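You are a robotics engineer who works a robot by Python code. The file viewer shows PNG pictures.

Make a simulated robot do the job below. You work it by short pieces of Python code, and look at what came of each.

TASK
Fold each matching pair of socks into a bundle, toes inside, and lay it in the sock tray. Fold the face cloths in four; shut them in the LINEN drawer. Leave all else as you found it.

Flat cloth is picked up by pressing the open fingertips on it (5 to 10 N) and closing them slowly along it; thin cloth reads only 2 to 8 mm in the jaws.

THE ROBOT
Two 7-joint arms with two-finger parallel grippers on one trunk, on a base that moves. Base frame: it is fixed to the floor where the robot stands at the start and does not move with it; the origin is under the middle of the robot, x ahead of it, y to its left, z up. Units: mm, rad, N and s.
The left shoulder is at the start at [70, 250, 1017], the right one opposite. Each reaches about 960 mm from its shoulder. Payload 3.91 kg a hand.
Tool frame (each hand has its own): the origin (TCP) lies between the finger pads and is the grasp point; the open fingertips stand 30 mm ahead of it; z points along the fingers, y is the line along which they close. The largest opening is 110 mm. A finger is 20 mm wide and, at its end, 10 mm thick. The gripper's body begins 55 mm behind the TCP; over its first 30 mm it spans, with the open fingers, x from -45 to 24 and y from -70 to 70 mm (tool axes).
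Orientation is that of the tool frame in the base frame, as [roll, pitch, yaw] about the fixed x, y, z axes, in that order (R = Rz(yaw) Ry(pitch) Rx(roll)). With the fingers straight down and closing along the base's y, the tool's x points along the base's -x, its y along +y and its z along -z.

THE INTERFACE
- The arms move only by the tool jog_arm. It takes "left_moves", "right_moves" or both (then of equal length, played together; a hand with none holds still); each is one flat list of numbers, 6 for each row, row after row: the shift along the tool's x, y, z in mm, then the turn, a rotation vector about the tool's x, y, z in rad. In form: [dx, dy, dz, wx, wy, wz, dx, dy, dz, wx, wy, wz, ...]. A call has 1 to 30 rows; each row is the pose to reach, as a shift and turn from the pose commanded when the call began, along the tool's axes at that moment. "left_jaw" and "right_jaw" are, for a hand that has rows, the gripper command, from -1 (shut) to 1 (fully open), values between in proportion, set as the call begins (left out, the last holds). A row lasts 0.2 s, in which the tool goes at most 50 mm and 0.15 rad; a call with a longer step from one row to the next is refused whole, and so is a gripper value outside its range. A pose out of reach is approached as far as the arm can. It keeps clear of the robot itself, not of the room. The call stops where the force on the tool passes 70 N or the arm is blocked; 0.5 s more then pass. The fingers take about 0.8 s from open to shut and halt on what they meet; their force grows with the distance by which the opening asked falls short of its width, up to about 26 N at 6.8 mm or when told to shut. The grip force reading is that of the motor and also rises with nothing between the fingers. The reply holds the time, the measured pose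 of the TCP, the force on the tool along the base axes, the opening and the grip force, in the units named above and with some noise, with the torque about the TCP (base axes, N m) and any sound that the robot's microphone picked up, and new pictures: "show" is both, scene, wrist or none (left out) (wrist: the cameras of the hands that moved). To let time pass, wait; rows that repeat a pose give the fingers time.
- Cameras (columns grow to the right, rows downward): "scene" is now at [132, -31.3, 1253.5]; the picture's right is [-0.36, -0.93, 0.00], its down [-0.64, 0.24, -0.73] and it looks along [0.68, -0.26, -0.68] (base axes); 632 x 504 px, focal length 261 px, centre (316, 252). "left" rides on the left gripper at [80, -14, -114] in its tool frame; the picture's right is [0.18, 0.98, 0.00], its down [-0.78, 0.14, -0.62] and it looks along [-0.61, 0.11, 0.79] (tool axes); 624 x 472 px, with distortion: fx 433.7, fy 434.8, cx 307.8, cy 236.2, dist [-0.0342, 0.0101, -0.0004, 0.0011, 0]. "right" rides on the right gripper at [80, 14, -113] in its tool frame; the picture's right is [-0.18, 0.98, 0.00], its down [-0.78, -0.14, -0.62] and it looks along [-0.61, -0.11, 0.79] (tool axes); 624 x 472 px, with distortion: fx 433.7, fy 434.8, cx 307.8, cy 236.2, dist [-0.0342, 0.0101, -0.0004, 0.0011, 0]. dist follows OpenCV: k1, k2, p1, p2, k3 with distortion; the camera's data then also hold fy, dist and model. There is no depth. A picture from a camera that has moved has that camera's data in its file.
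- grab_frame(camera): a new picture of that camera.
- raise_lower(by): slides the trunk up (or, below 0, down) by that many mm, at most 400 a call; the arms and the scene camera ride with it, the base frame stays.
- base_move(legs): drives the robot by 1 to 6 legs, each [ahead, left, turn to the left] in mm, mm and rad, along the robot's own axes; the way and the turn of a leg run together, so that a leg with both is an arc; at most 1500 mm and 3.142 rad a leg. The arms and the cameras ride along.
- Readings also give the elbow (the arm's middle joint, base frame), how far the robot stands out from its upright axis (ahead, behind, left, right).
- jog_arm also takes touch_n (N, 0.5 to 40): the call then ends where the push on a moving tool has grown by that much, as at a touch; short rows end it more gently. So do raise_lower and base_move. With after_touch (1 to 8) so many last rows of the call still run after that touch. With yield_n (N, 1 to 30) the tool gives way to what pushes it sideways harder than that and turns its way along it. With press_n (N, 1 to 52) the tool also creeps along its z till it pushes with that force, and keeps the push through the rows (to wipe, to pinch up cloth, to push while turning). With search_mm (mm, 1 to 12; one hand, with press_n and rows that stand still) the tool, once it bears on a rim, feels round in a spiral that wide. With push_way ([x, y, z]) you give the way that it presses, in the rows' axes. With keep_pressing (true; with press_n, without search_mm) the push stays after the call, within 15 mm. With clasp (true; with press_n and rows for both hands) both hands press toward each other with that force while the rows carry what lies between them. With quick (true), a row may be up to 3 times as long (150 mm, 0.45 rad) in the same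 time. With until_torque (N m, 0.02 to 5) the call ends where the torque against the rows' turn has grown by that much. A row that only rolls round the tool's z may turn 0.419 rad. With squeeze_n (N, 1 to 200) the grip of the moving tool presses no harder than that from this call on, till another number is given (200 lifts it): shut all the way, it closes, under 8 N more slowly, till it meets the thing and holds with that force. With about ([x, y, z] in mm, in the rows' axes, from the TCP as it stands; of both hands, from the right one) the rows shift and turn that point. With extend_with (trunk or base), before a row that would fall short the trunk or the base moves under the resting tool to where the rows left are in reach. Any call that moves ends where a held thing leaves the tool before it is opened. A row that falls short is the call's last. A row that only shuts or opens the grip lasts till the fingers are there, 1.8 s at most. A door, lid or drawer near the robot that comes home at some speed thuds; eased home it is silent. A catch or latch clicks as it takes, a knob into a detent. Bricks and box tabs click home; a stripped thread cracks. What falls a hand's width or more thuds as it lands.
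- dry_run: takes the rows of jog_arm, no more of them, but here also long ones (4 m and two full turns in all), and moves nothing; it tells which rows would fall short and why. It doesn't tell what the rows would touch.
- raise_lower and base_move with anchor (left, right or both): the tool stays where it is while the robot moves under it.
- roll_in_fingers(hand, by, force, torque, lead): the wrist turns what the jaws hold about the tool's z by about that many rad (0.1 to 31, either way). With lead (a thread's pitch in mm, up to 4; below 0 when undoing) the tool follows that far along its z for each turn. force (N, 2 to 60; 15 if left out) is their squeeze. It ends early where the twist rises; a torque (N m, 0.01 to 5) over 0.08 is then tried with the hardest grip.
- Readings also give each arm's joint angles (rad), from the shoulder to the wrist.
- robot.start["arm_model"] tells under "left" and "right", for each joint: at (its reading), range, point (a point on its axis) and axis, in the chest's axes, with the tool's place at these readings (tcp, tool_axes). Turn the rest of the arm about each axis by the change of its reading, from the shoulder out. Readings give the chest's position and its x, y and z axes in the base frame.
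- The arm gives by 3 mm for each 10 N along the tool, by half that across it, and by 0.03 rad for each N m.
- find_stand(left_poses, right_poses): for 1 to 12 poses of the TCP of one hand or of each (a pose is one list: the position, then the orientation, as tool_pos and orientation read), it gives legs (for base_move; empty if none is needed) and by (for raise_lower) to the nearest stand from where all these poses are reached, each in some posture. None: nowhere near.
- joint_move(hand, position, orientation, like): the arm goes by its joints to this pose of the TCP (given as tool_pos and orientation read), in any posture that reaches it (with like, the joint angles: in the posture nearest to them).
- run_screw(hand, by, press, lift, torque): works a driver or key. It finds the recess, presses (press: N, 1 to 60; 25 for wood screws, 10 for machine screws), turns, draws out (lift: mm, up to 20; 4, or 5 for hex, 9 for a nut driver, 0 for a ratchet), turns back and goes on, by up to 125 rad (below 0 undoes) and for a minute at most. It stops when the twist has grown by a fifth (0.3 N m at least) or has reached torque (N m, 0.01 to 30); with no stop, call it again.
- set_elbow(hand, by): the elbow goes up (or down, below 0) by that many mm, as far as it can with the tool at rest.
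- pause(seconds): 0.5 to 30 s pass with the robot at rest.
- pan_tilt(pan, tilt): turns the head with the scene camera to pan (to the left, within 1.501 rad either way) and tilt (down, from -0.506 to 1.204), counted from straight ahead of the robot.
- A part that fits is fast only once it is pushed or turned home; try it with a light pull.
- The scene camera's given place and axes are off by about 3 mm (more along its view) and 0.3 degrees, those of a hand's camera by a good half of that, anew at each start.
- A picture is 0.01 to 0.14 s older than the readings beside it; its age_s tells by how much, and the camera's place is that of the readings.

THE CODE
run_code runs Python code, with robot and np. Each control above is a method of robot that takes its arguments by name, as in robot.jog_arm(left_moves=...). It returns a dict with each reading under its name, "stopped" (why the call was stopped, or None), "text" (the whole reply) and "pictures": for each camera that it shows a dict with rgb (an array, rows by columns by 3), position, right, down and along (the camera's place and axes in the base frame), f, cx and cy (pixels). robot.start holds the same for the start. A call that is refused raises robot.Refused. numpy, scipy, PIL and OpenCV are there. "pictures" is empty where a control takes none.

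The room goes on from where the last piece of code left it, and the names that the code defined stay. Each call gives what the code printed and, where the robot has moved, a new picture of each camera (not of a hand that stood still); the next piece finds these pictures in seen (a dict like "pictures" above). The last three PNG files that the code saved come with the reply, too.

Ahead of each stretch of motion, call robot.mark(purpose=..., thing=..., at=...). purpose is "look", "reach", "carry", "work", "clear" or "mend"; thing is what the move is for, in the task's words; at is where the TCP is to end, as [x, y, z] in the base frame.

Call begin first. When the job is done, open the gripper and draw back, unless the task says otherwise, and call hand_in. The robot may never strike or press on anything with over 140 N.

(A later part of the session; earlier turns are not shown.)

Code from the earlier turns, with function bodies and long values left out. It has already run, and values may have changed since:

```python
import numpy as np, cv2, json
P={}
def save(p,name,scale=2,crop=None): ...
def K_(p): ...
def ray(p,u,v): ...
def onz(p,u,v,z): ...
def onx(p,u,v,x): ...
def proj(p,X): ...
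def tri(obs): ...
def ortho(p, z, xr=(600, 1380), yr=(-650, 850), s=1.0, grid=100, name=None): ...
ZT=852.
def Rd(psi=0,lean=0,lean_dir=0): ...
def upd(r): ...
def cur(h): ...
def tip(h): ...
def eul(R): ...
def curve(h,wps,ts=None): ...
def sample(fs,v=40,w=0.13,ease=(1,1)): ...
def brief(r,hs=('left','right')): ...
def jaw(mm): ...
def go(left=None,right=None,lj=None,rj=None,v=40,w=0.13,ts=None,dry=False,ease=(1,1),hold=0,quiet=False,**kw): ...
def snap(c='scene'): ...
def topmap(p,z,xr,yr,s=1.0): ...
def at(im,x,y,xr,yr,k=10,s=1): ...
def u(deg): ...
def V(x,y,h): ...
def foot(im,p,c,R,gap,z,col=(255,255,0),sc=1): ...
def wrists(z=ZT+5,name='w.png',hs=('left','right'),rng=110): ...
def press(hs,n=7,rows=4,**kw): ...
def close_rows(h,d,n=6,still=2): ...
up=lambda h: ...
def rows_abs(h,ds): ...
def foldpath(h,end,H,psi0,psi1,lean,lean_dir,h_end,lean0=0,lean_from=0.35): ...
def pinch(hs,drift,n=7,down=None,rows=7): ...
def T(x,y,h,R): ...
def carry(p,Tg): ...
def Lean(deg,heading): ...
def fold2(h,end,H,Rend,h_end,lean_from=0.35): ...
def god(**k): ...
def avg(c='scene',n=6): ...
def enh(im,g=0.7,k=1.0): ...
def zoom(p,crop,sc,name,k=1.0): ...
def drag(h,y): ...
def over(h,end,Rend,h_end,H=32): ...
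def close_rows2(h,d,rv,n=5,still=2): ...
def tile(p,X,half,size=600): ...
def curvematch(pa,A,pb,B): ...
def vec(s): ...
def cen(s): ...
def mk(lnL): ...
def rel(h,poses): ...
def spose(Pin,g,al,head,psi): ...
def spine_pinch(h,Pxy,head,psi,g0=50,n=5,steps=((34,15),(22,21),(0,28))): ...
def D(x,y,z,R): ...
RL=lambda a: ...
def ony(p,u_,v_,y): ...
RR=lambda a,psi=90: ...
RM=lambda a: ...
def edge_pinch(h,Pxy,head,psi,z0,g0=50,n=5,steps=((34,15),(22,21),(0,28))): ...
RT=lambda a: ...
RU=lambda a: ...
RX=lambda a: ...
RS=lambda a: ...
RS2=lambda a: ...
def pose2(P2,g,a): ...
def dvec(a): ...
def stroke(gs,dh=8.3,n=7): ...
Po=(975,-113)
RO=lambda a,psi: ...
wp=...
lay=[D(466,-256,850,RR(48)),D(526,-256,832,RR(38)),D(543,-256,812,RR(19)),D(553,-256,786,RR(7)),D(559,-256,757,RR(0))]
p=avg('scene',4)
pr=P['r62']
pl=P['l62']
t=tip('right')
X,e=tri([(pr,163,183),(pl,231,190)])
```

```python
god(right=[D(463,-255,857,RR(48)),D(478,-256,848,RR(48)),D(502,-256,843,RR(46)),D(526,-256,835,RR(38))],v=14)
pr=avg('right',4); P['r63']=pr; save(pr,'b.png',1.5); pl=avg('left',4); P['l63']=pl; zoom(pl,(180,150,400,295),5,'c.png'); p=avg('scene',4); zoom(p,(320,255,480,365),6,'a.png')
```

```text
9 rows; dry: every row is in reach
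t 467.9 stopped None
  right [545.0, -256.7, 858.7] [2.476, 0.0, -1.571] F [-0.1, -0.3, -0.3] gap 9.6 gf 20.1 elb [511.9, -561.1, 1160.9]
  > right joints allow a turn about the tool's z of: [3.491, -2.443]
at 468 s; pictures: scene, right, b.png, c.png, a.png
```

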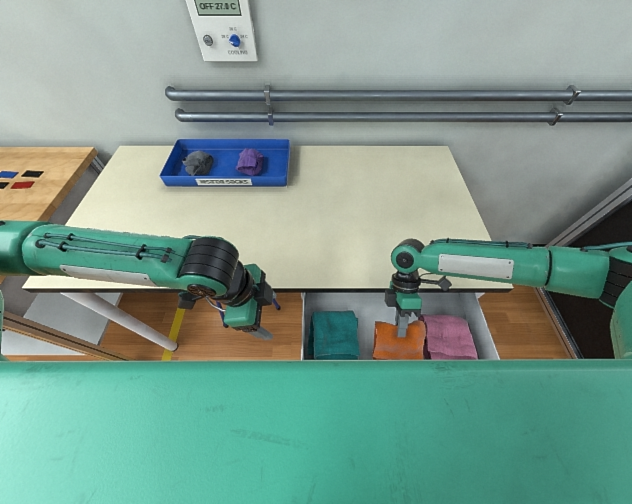

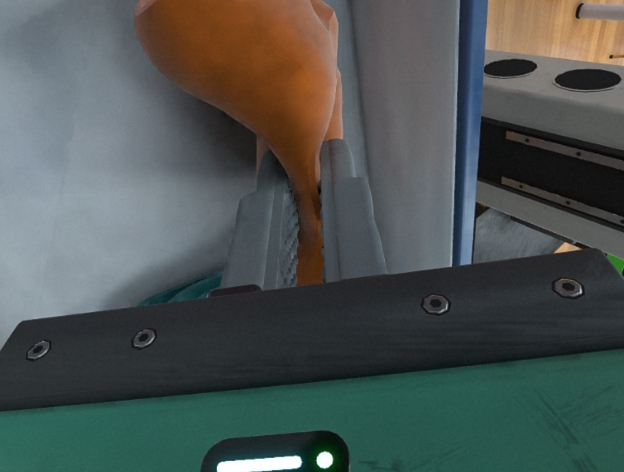

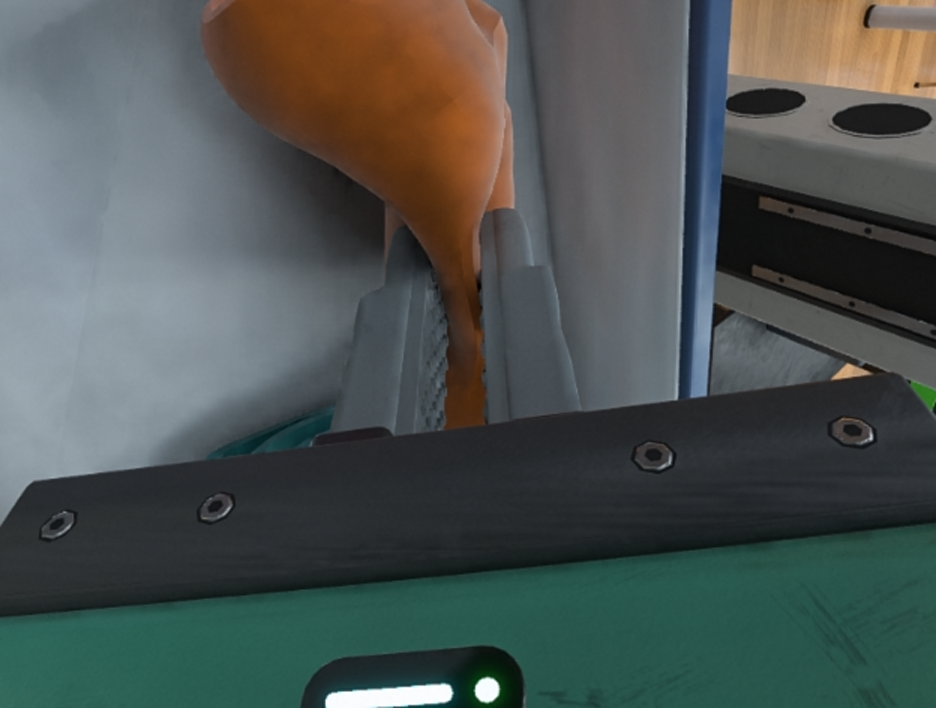

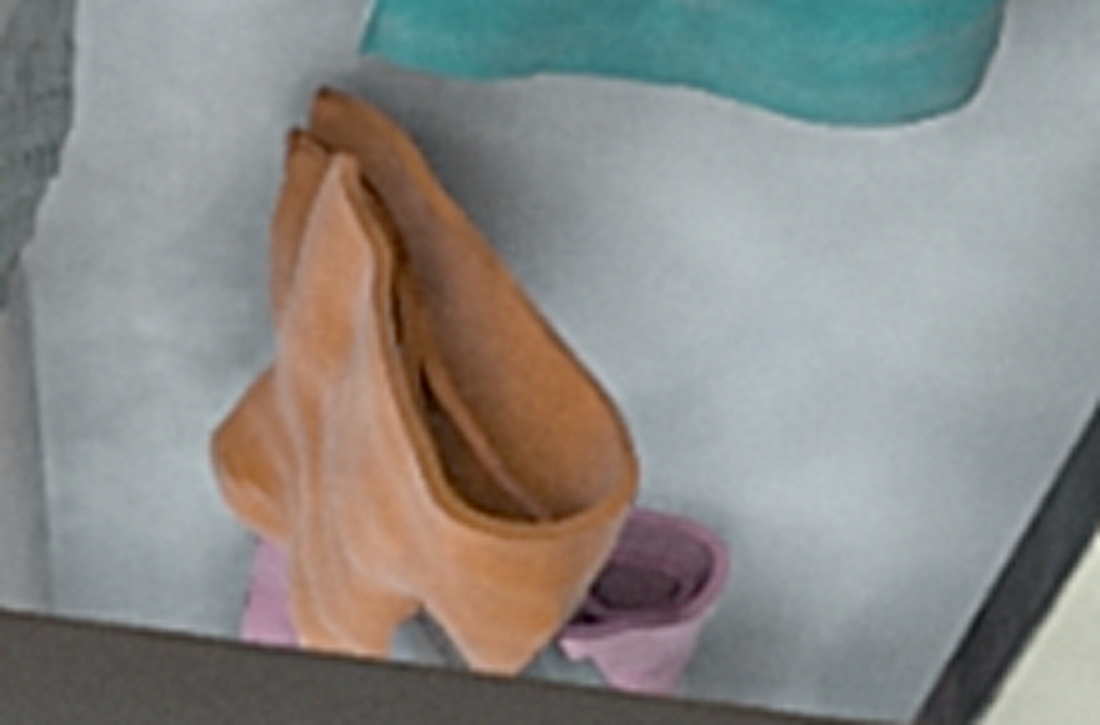

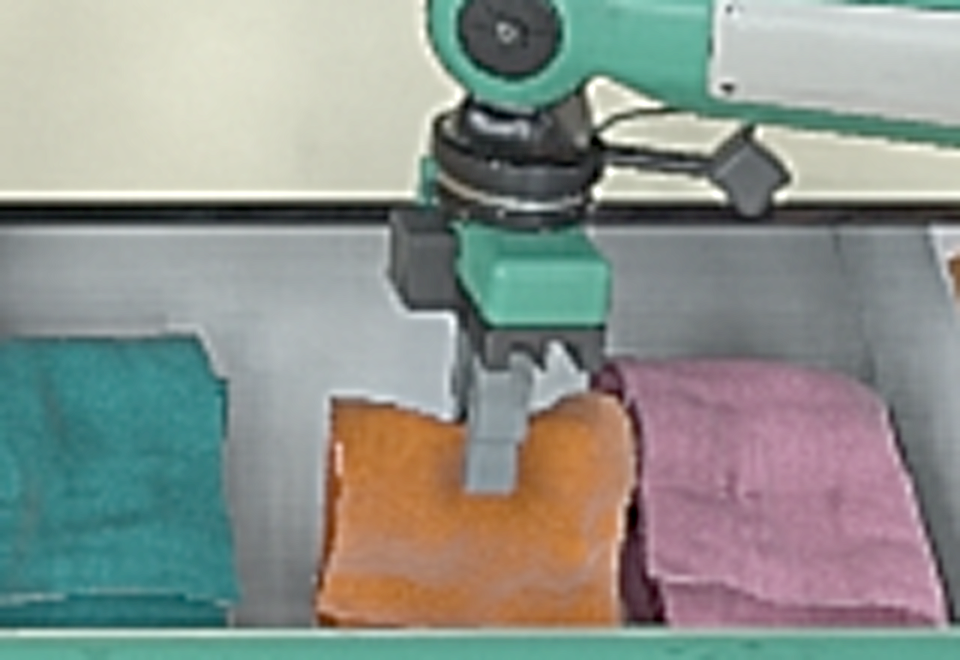

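```python
r=god(right=[D(544,-256,816,RR(18)),D(556,-256,789,RR(6)),D(564,-256,763,RR(0))],v=16)
P['l64']=avg('left',3); zoom(P['l64'],(180,130,400,295),5,'a.png')
if r and not r['stopped']:
    robot.mark(purpose='clear',thing='orange face cloth',at=[535,-285,915])
    R=RR(0)
    r=upd(robot.jog_arm(right_moves=rel('right',[D(566,-256,764,R),D(568,-256,767,R),D(569,-256,774,R),D(569,-256,788,R),D(567,-257,810,R),D(561,-263,840,R),D(550,-273,866,R),D(535,-285,885,R)]),right_jaw=jaw(40)))
    brief(r,('right',))
    pr=avg('right',5); P['r65']=pr; save(pr,'b.png',2); pl=avg('left',6); P['l65']=pl; zoom(pl,(180,130,400,295),5,'c.png'); P['s65']=avg('scene',8)
```

```text
9 rows; dry: every row is in reach
t 469.9 stopped None
  right [563.2, -256.3, 792.8] [-3.141, 0.002, -1.573] F [0.0, -0.3, 0.2] gap 9.6 gf 19.5 elb [479.0, -580.0, 1146.1]
  > right joints allow a turn about the tool's z of: [4.538, -3.142]
t 472.1 stopped None
  right [535.5, -284.3, 914.7] [-3.14, -0.002, -1.568] F [0.0, -0.4, -0.1] gap 40.6 gf 0.0 elb [446.0, -629.1, 1211.0]
  > right joints allow a turn about the tool's z of: [3.316, -3.142]
at 472 s; pictures: scene, right, a.png, b.png, c.png
```

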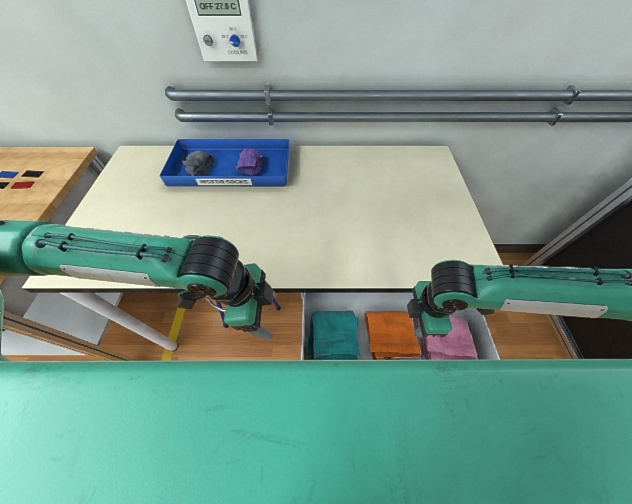

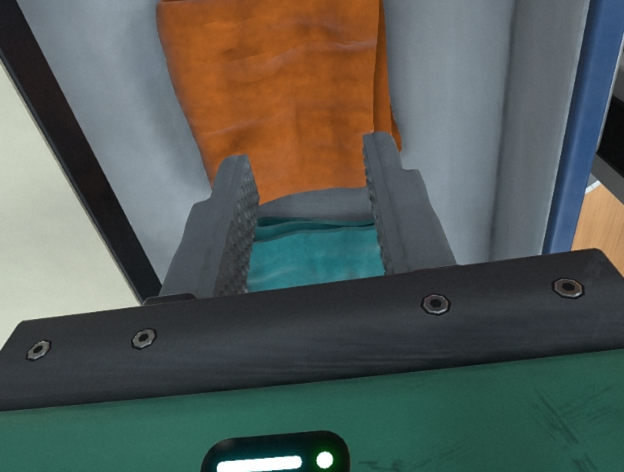

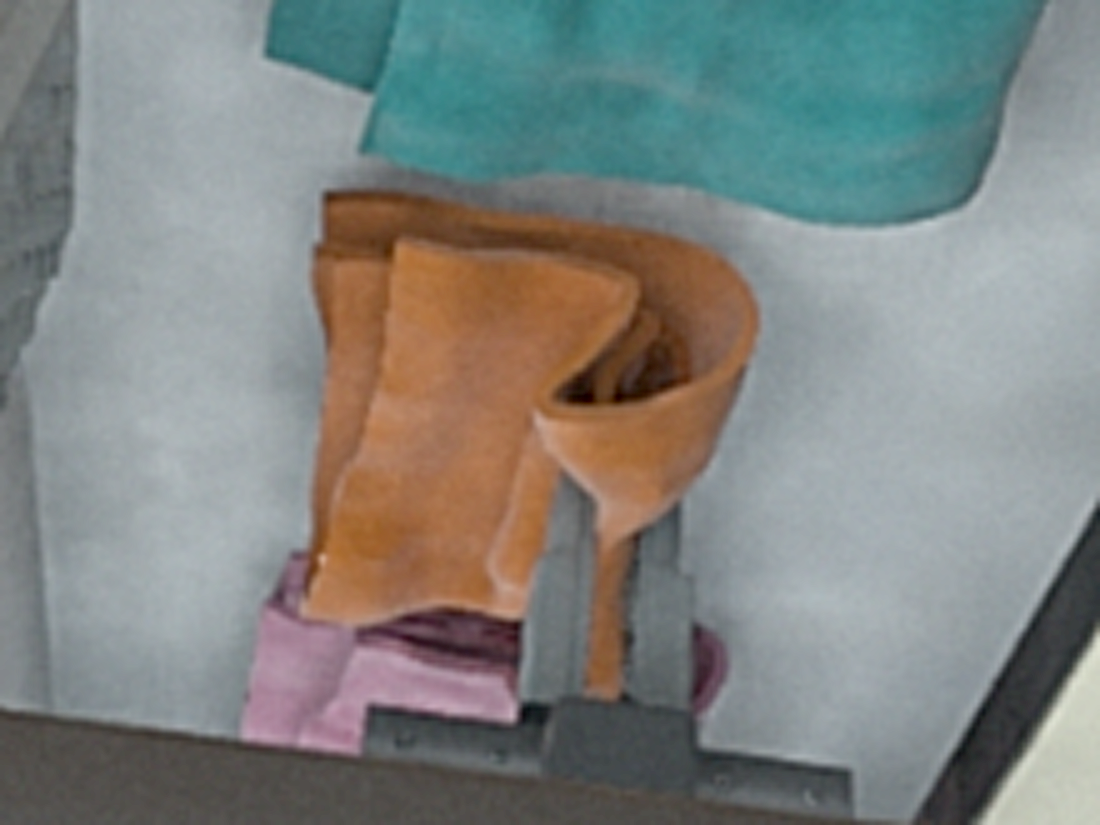

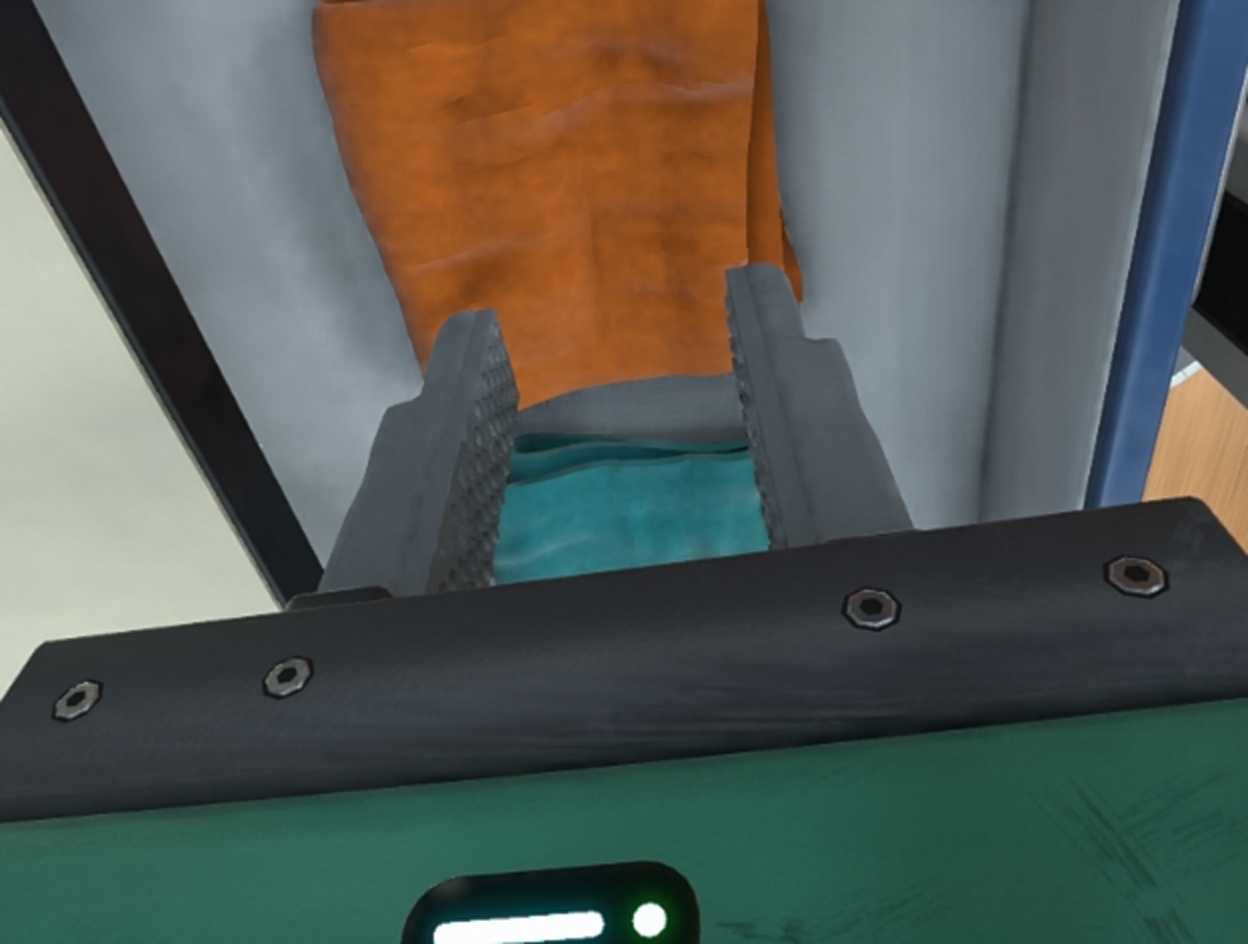

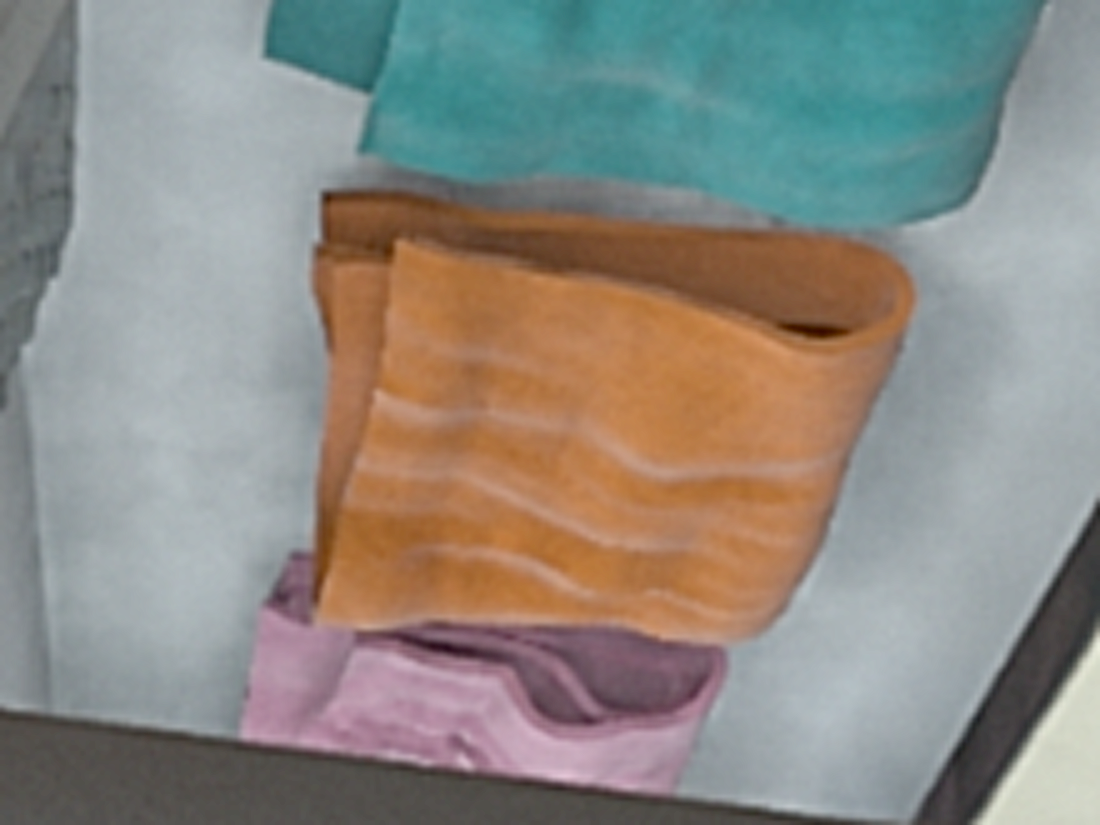

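```python
pr=avg('right',12); P['r65']=pr; zoom(pr,(240,190,400,300),7.5,'a.png')
p=avg('scene',16); P['s65']=p; zoom(p,(298,295,505,365),6,'b.png')
pl=P['l65']
print('orange top loop',tri([(pl,343,198),(p,365.5,314)]))
for nm,(uu,vv) in dict(o1=(245,169),o2=(243,179),o3=(247,182),o4=(259,178)).items(): print(nm,[onz(pl,uu,vv,z).round() for z in (735,742,750)])
zoom(p,(150,130,300,195),8,'c.png')
```

```text
orange top loop (array([ 603.9, -187.6,  766.6]), [2.8, 2.8])
o1 [array([ 485., -197.,  735.]), array([ 486., -190.,  742.]), array([ 486., -182.,  750.])]
o2 [array([ 484., -215.,  735.]), array([ 484., -207.,  742.]), array([ 485., -199.,  750.])]
o3 [array([ 489., -219.,  735.]), array([ 489., -211.,  742.]), array([ 490., -203.,  750.])]
o4 [array([ 503., -209.,  735.]), array([ 503., -201.,  742.]), array([ 503., -193.,  750.])]
at 472 s; pictures: a.png, b.png, c.png
```

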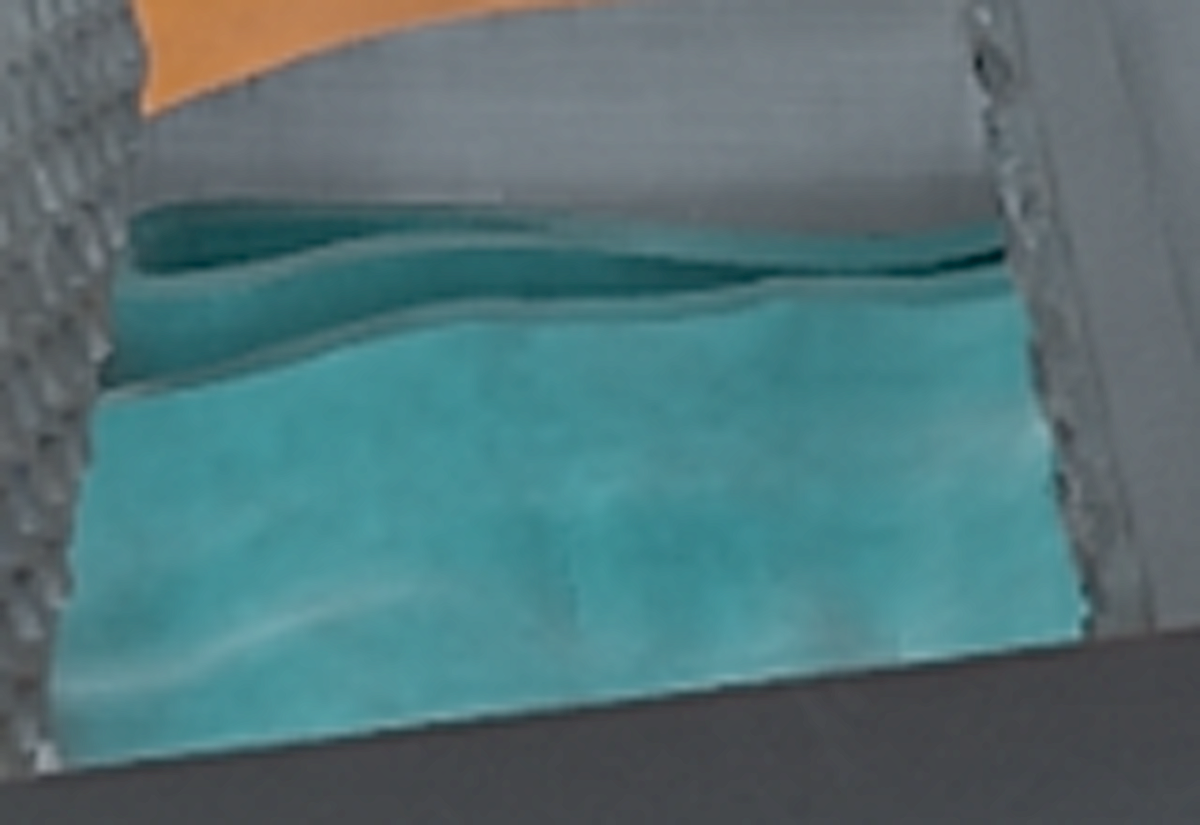

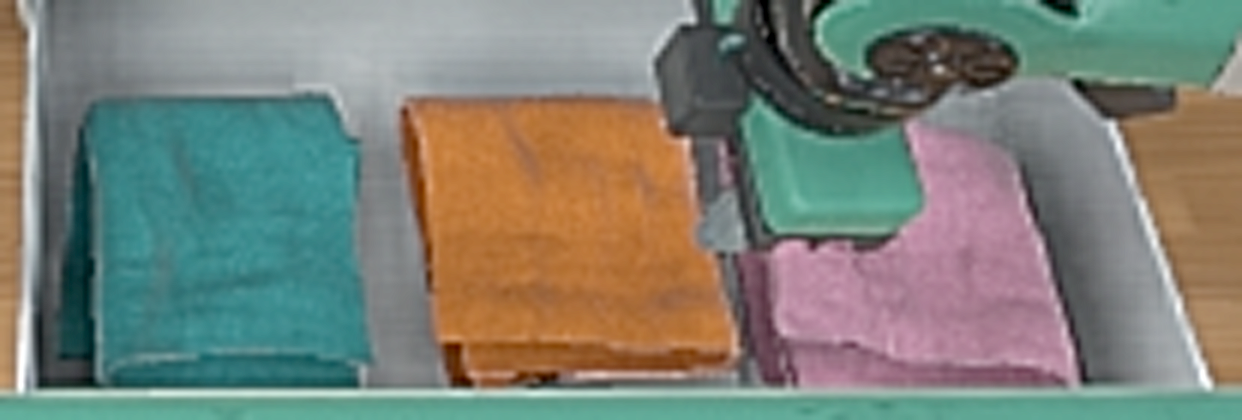

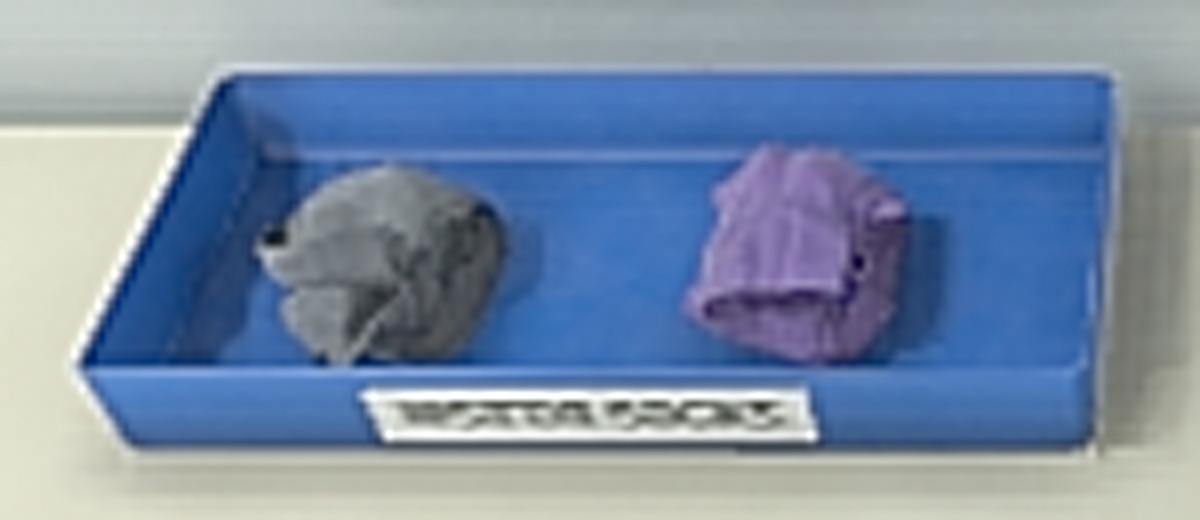

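```python
RH=lambda a: Lean(a,0)@Rd(90)
HG=RH(70); zt=HG[:,2]; HP=np.array([336.7,-254.2,754.2])
robot.mark(purpose='reach',thing='LINEN drawer handle',at=[337,-254,754])
A=lambda *x: np.array(x,float)
wp=[(A(535,-305,872),RH(24)),(A(510,-305,868),RH(45)),(A(455,-297,884),RH(63)),(A(372,-283,886),RH(70)),(A(295,-265,848),RH(71)),(HP-50*zt,HG)]
god(right=wp,v=38)
pr=avg('right',4); P['r66']=pr; save(pr,'a.png',1.5)
print(proj(pr,[HP+10*zt,HP+10*zt+A(0,30,0),HP+10*zt-A(0,30,0)])*1.5)
```

```text
18 rows; dry: every row is in reach
t 476.2 stopped None
  right [289.8, -254.0, 770.9] [-1.918, 0.0, -1.574] F [0.1, 0.0, -0.4] gap 40.6 gf 0.0 elb [224.1, -552.9, 1021.9]
  > right joints allow a turn about the tool's z of: [2.443, -3.665]
[[461.  201.4]
 [478.1 289.6]
 [440.3  94.8]]
at 476 s; pictures: scene, right, a.png
```

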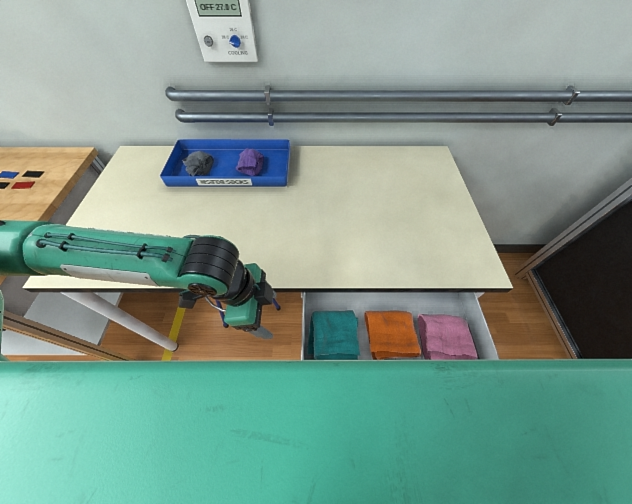

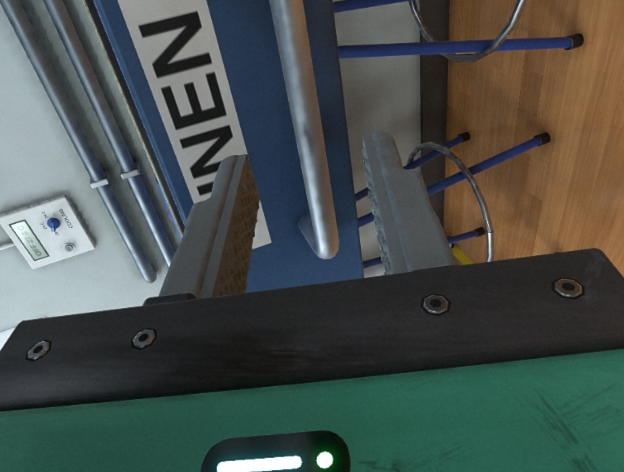

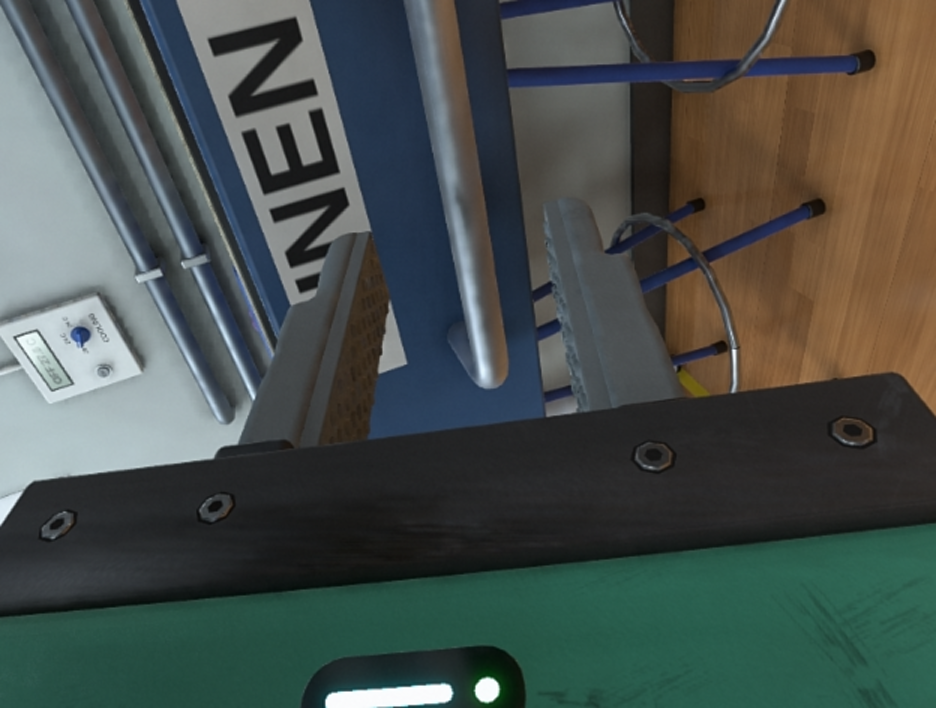

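```python
p=avg('scene',16); P['s66']=p; zoom(p,(298,295,505,365),6,'a.png')
r=go(right=[(HP,HG)],v=16,quiet=True)
r=upd(robot.jog_arm(right_moves=[0.]*6,right_jaw=-1,squeeze_n=200)); brief(r,('right',))
robot.mark(purpose='work',thing='LINEN drawer (push shut)',at=[607,-254,754])
d=go(right=[(A(598,-254.1,754.1),HG)],v=18,dry=True)
if 'every row' in d['text'] and 7<r['right_finger_gap']<14:
    r=go(right=[(A(598,-254.1,754.1),HG)],v=18,yield_n=8)
    save(snap('right'),'b.png',1.5)
```

```text
t 478.6 stopped None
  right [336.3, -254.8, 754.3] [-1.92, 0.005, -1.567] F [0.5, -0.5, 1.1] gap 11.8 gf 26.1 elb [247.1, -553.9, 1019.9]
  > left_mean force: [0.02, -0.08, 0.01]
  > right_mean force: [0.23, -0.4, 0.16]
  > right joints allow a turn about the tool's z of: [2.443, -3.665]
17 rows; dry: every row is in reach
t 482.4 stopped None
  right [594.2, -254.7, 754.3] [-1.923, 0.002, -1.573] F [-8.0, -2.9, 1.7] gap 11.8 gf 25.7 elb [342.9, -552.9, 1028.0]
  > right joints allow a turn about the tool's z of: [2.793, -3.84]
at 482 s; pictures: scene, right, a.png, b.png
```

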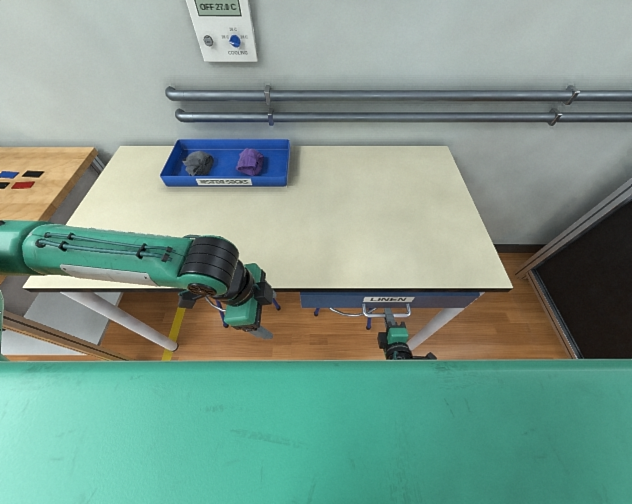

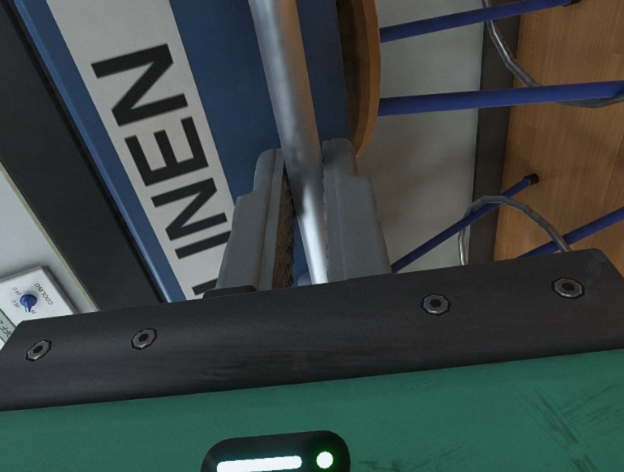

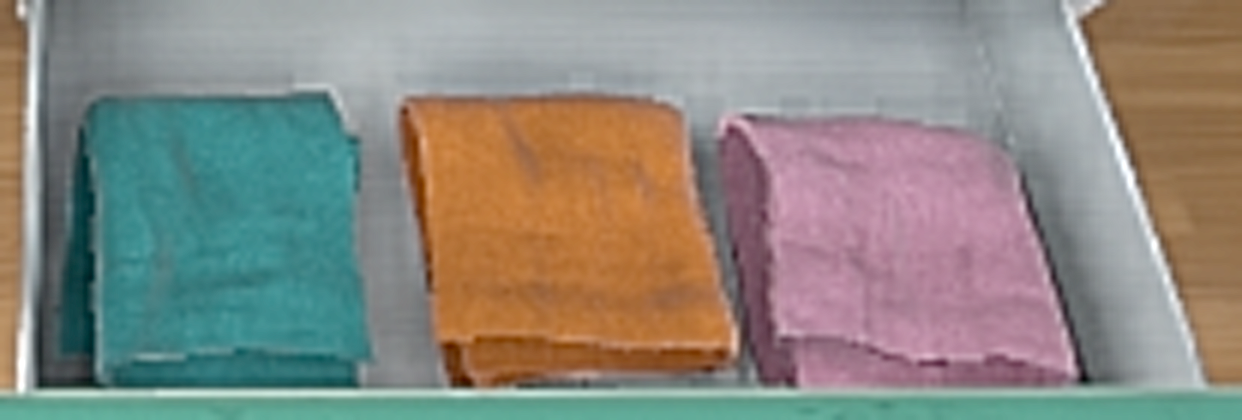

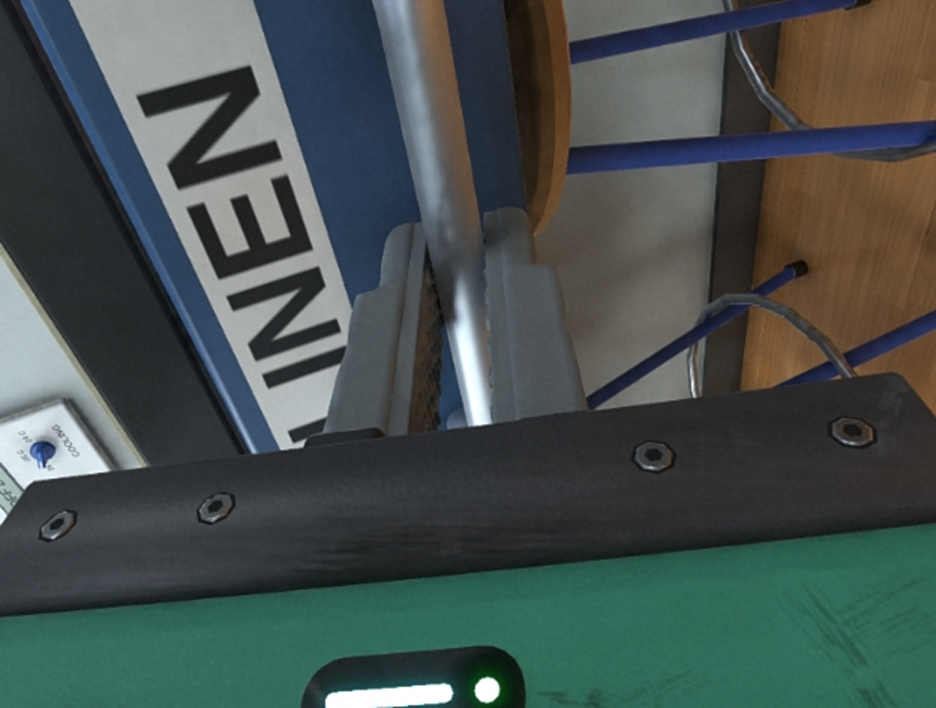

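```python
r=upd(robot.jog_arm(right_moves=rows_abs('right',[(d,0,0) for d in (4,8,11,13,15,17,19,21)]),touch_n=7)); brief(r,('right',))
save(snap('right'),'b.png',1.5)
```

```text
t 484.4 stopped stopped in row 8 (right hand): the force on the tool changed by as much as was asked; the commanded pose now lies on the row's line, as far along as the tool got
  right [606.9, -254.7, 754.3] [-1.922, 0.002, -1.574] F [-1.9, -2.5, 0.1] gap 11.8 gf 26.2 elb [346.9, -551.0, 1027.0]
  > right joints allow a turn about the tool's z of: [2.793, -3.84]
  > stopped in row 8 (right hand): the force on the tool changed by as much as was asked; the commanded pose now lies on the row's line, as far along as the tool got
at 484 s; pictures: scene, right, b.png
```

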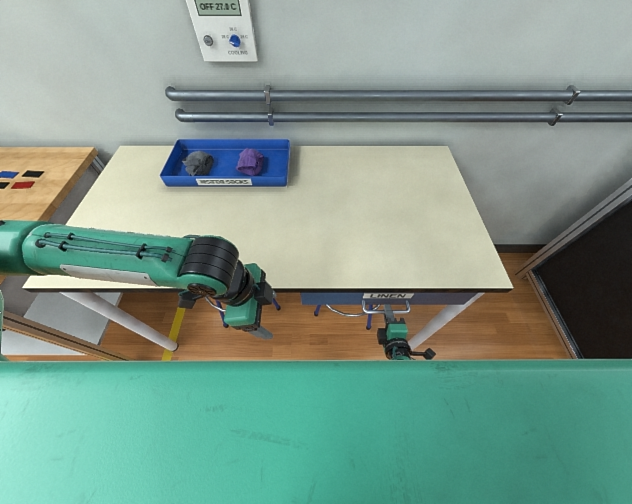

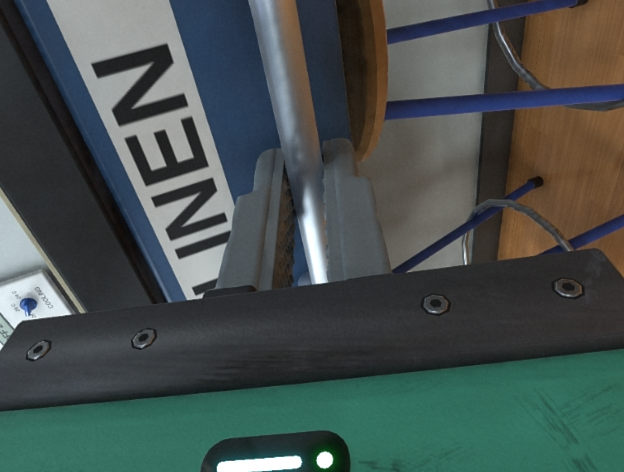

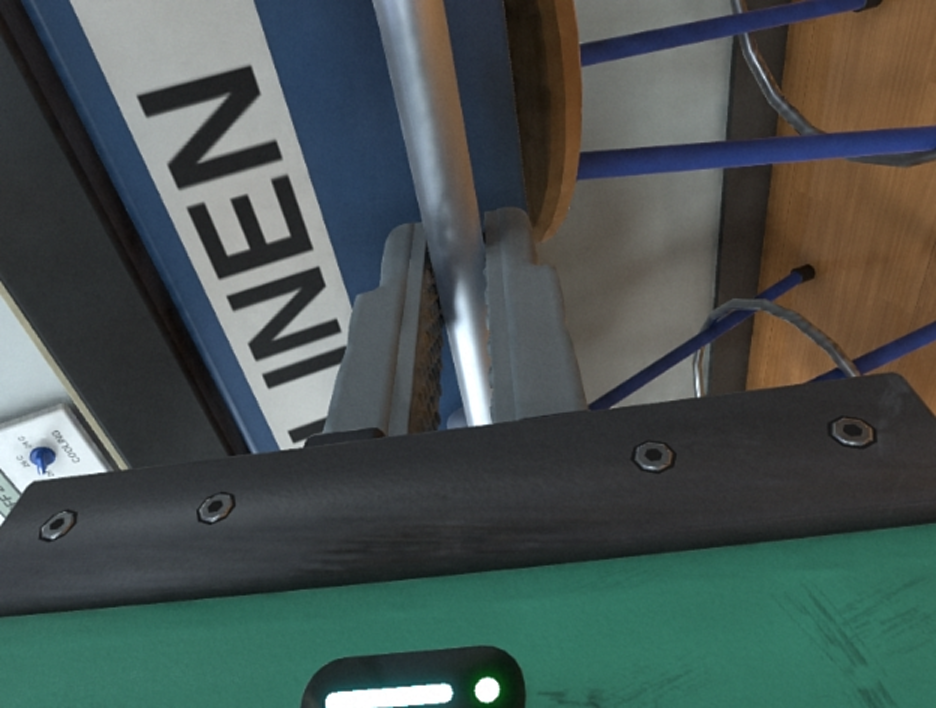

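```python
robot.mark(purpose='clear',thing='LINEN drawer handle',at=[485,-255,800])
p0,Q=cur('right')
r=upd(robot.jog_arm(right_moves=rel('right',[(p0,Q),(p0-3*zt,Q)]+[(p0-d*zt,Q) for d in (16,42,76,108,130)]),right_jaw=jaw(60))); brief(r)
p=avg('scene',12); P['s70']=p; save(p,'a.png',2.5,crop=(0,100,632,370)); save(avg('right',3),'b.png',1.5); save(avg('left',3),'c.png',1.5)
```

```text
t 486.8 stopped None
  left [525.2, 68.6, 1012.4] [3.14, 0.272, 1.576] F [-0.1, 0.1, -0.3] gap 80.3 gf 0.0 elb [539.2, 490.1, 1220.0]
  right [485.2, -253.9, 799.3] [-1.923, -0.009, -1.576] F [0.3, -0.1, -0.3] gap 59.8 gf 0.1 elb [292.1, -577.0, 1042.9]
  > right joints allow a turn about the tool's z of: [2.618, -3.665]
at 487 s; pictures: scene, right, a.png, b.png, c.png
```

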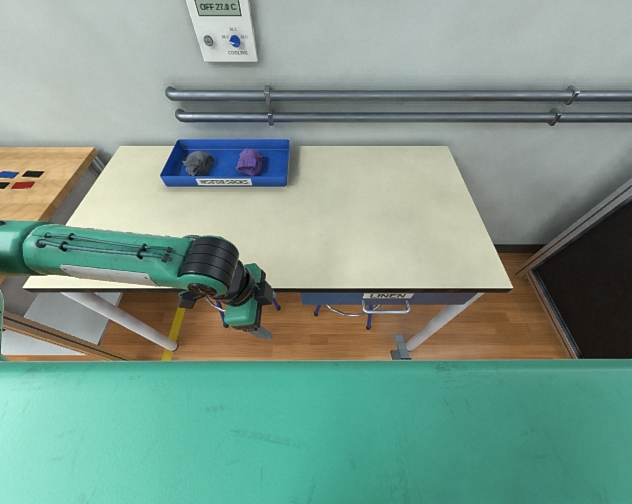

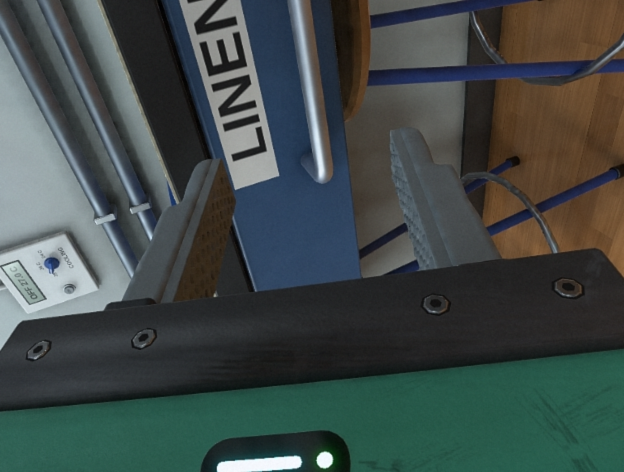

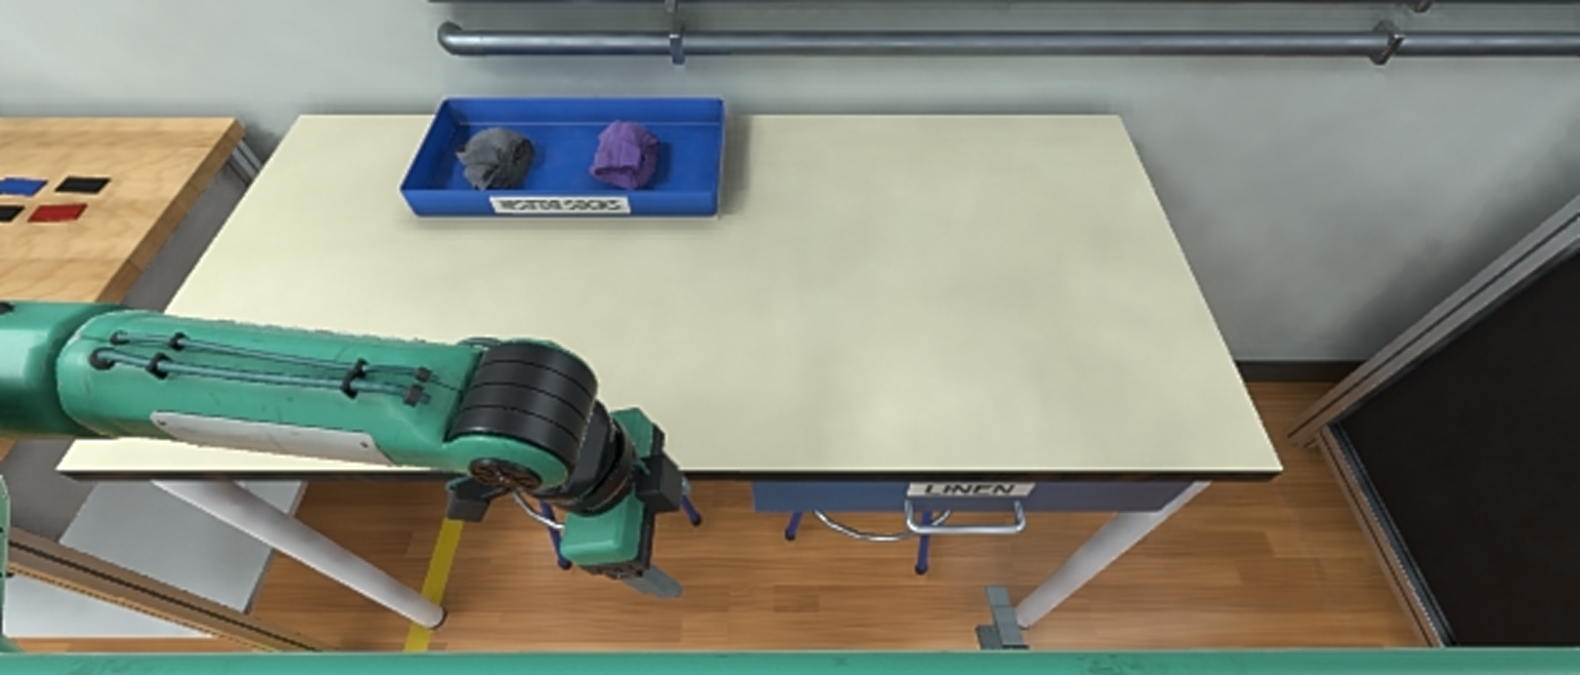

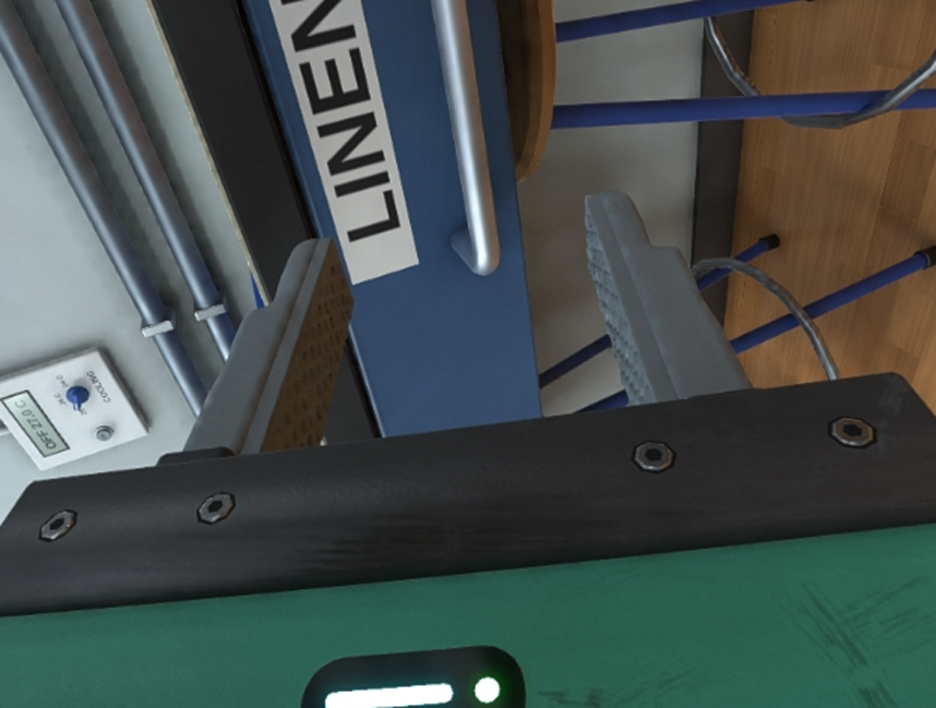

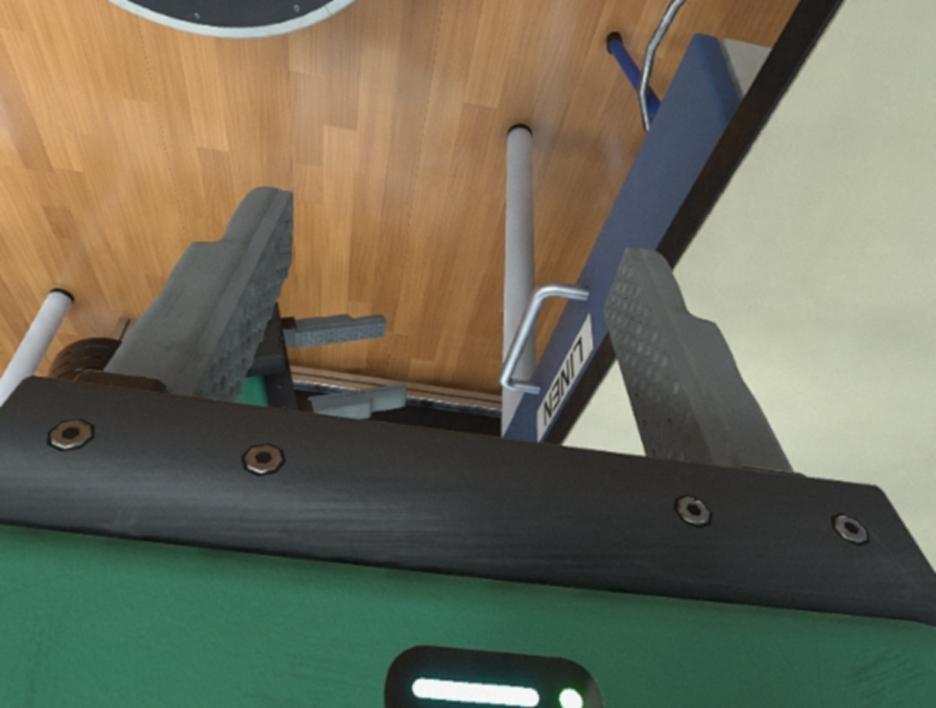

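```python
p=P['s70']; zoom(p,(0,140,120,230),8,'a.png')
print([onz(p,uu,vv,880).round() for uu,vv in ((22,178),(41,178),(26,171),(44,171))])
print('handle',onx(p,387,312,617).round())
```

```text
[array([1089., 1058.,  880.]), array([1089.,  987.,  880.]), array([1128., 1067.,  880.]), array([1128.,  999.,  880.])]
handle [ 617. -258.  755.]
at 487 s; pictures: a.png
```

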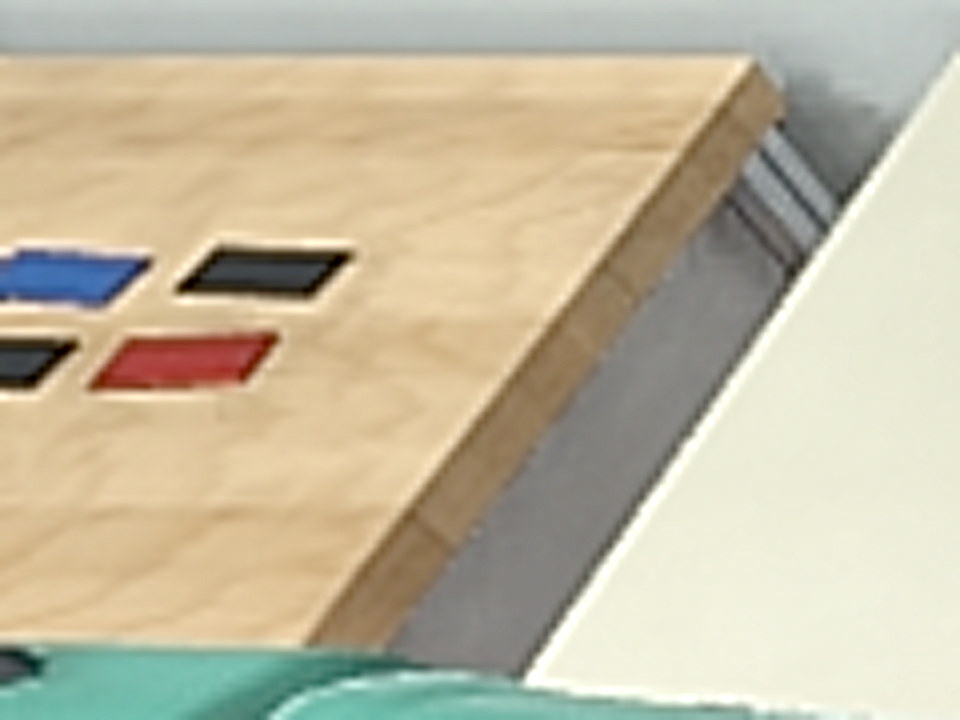

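Request:
hand_in()

```text
Handed in.
```

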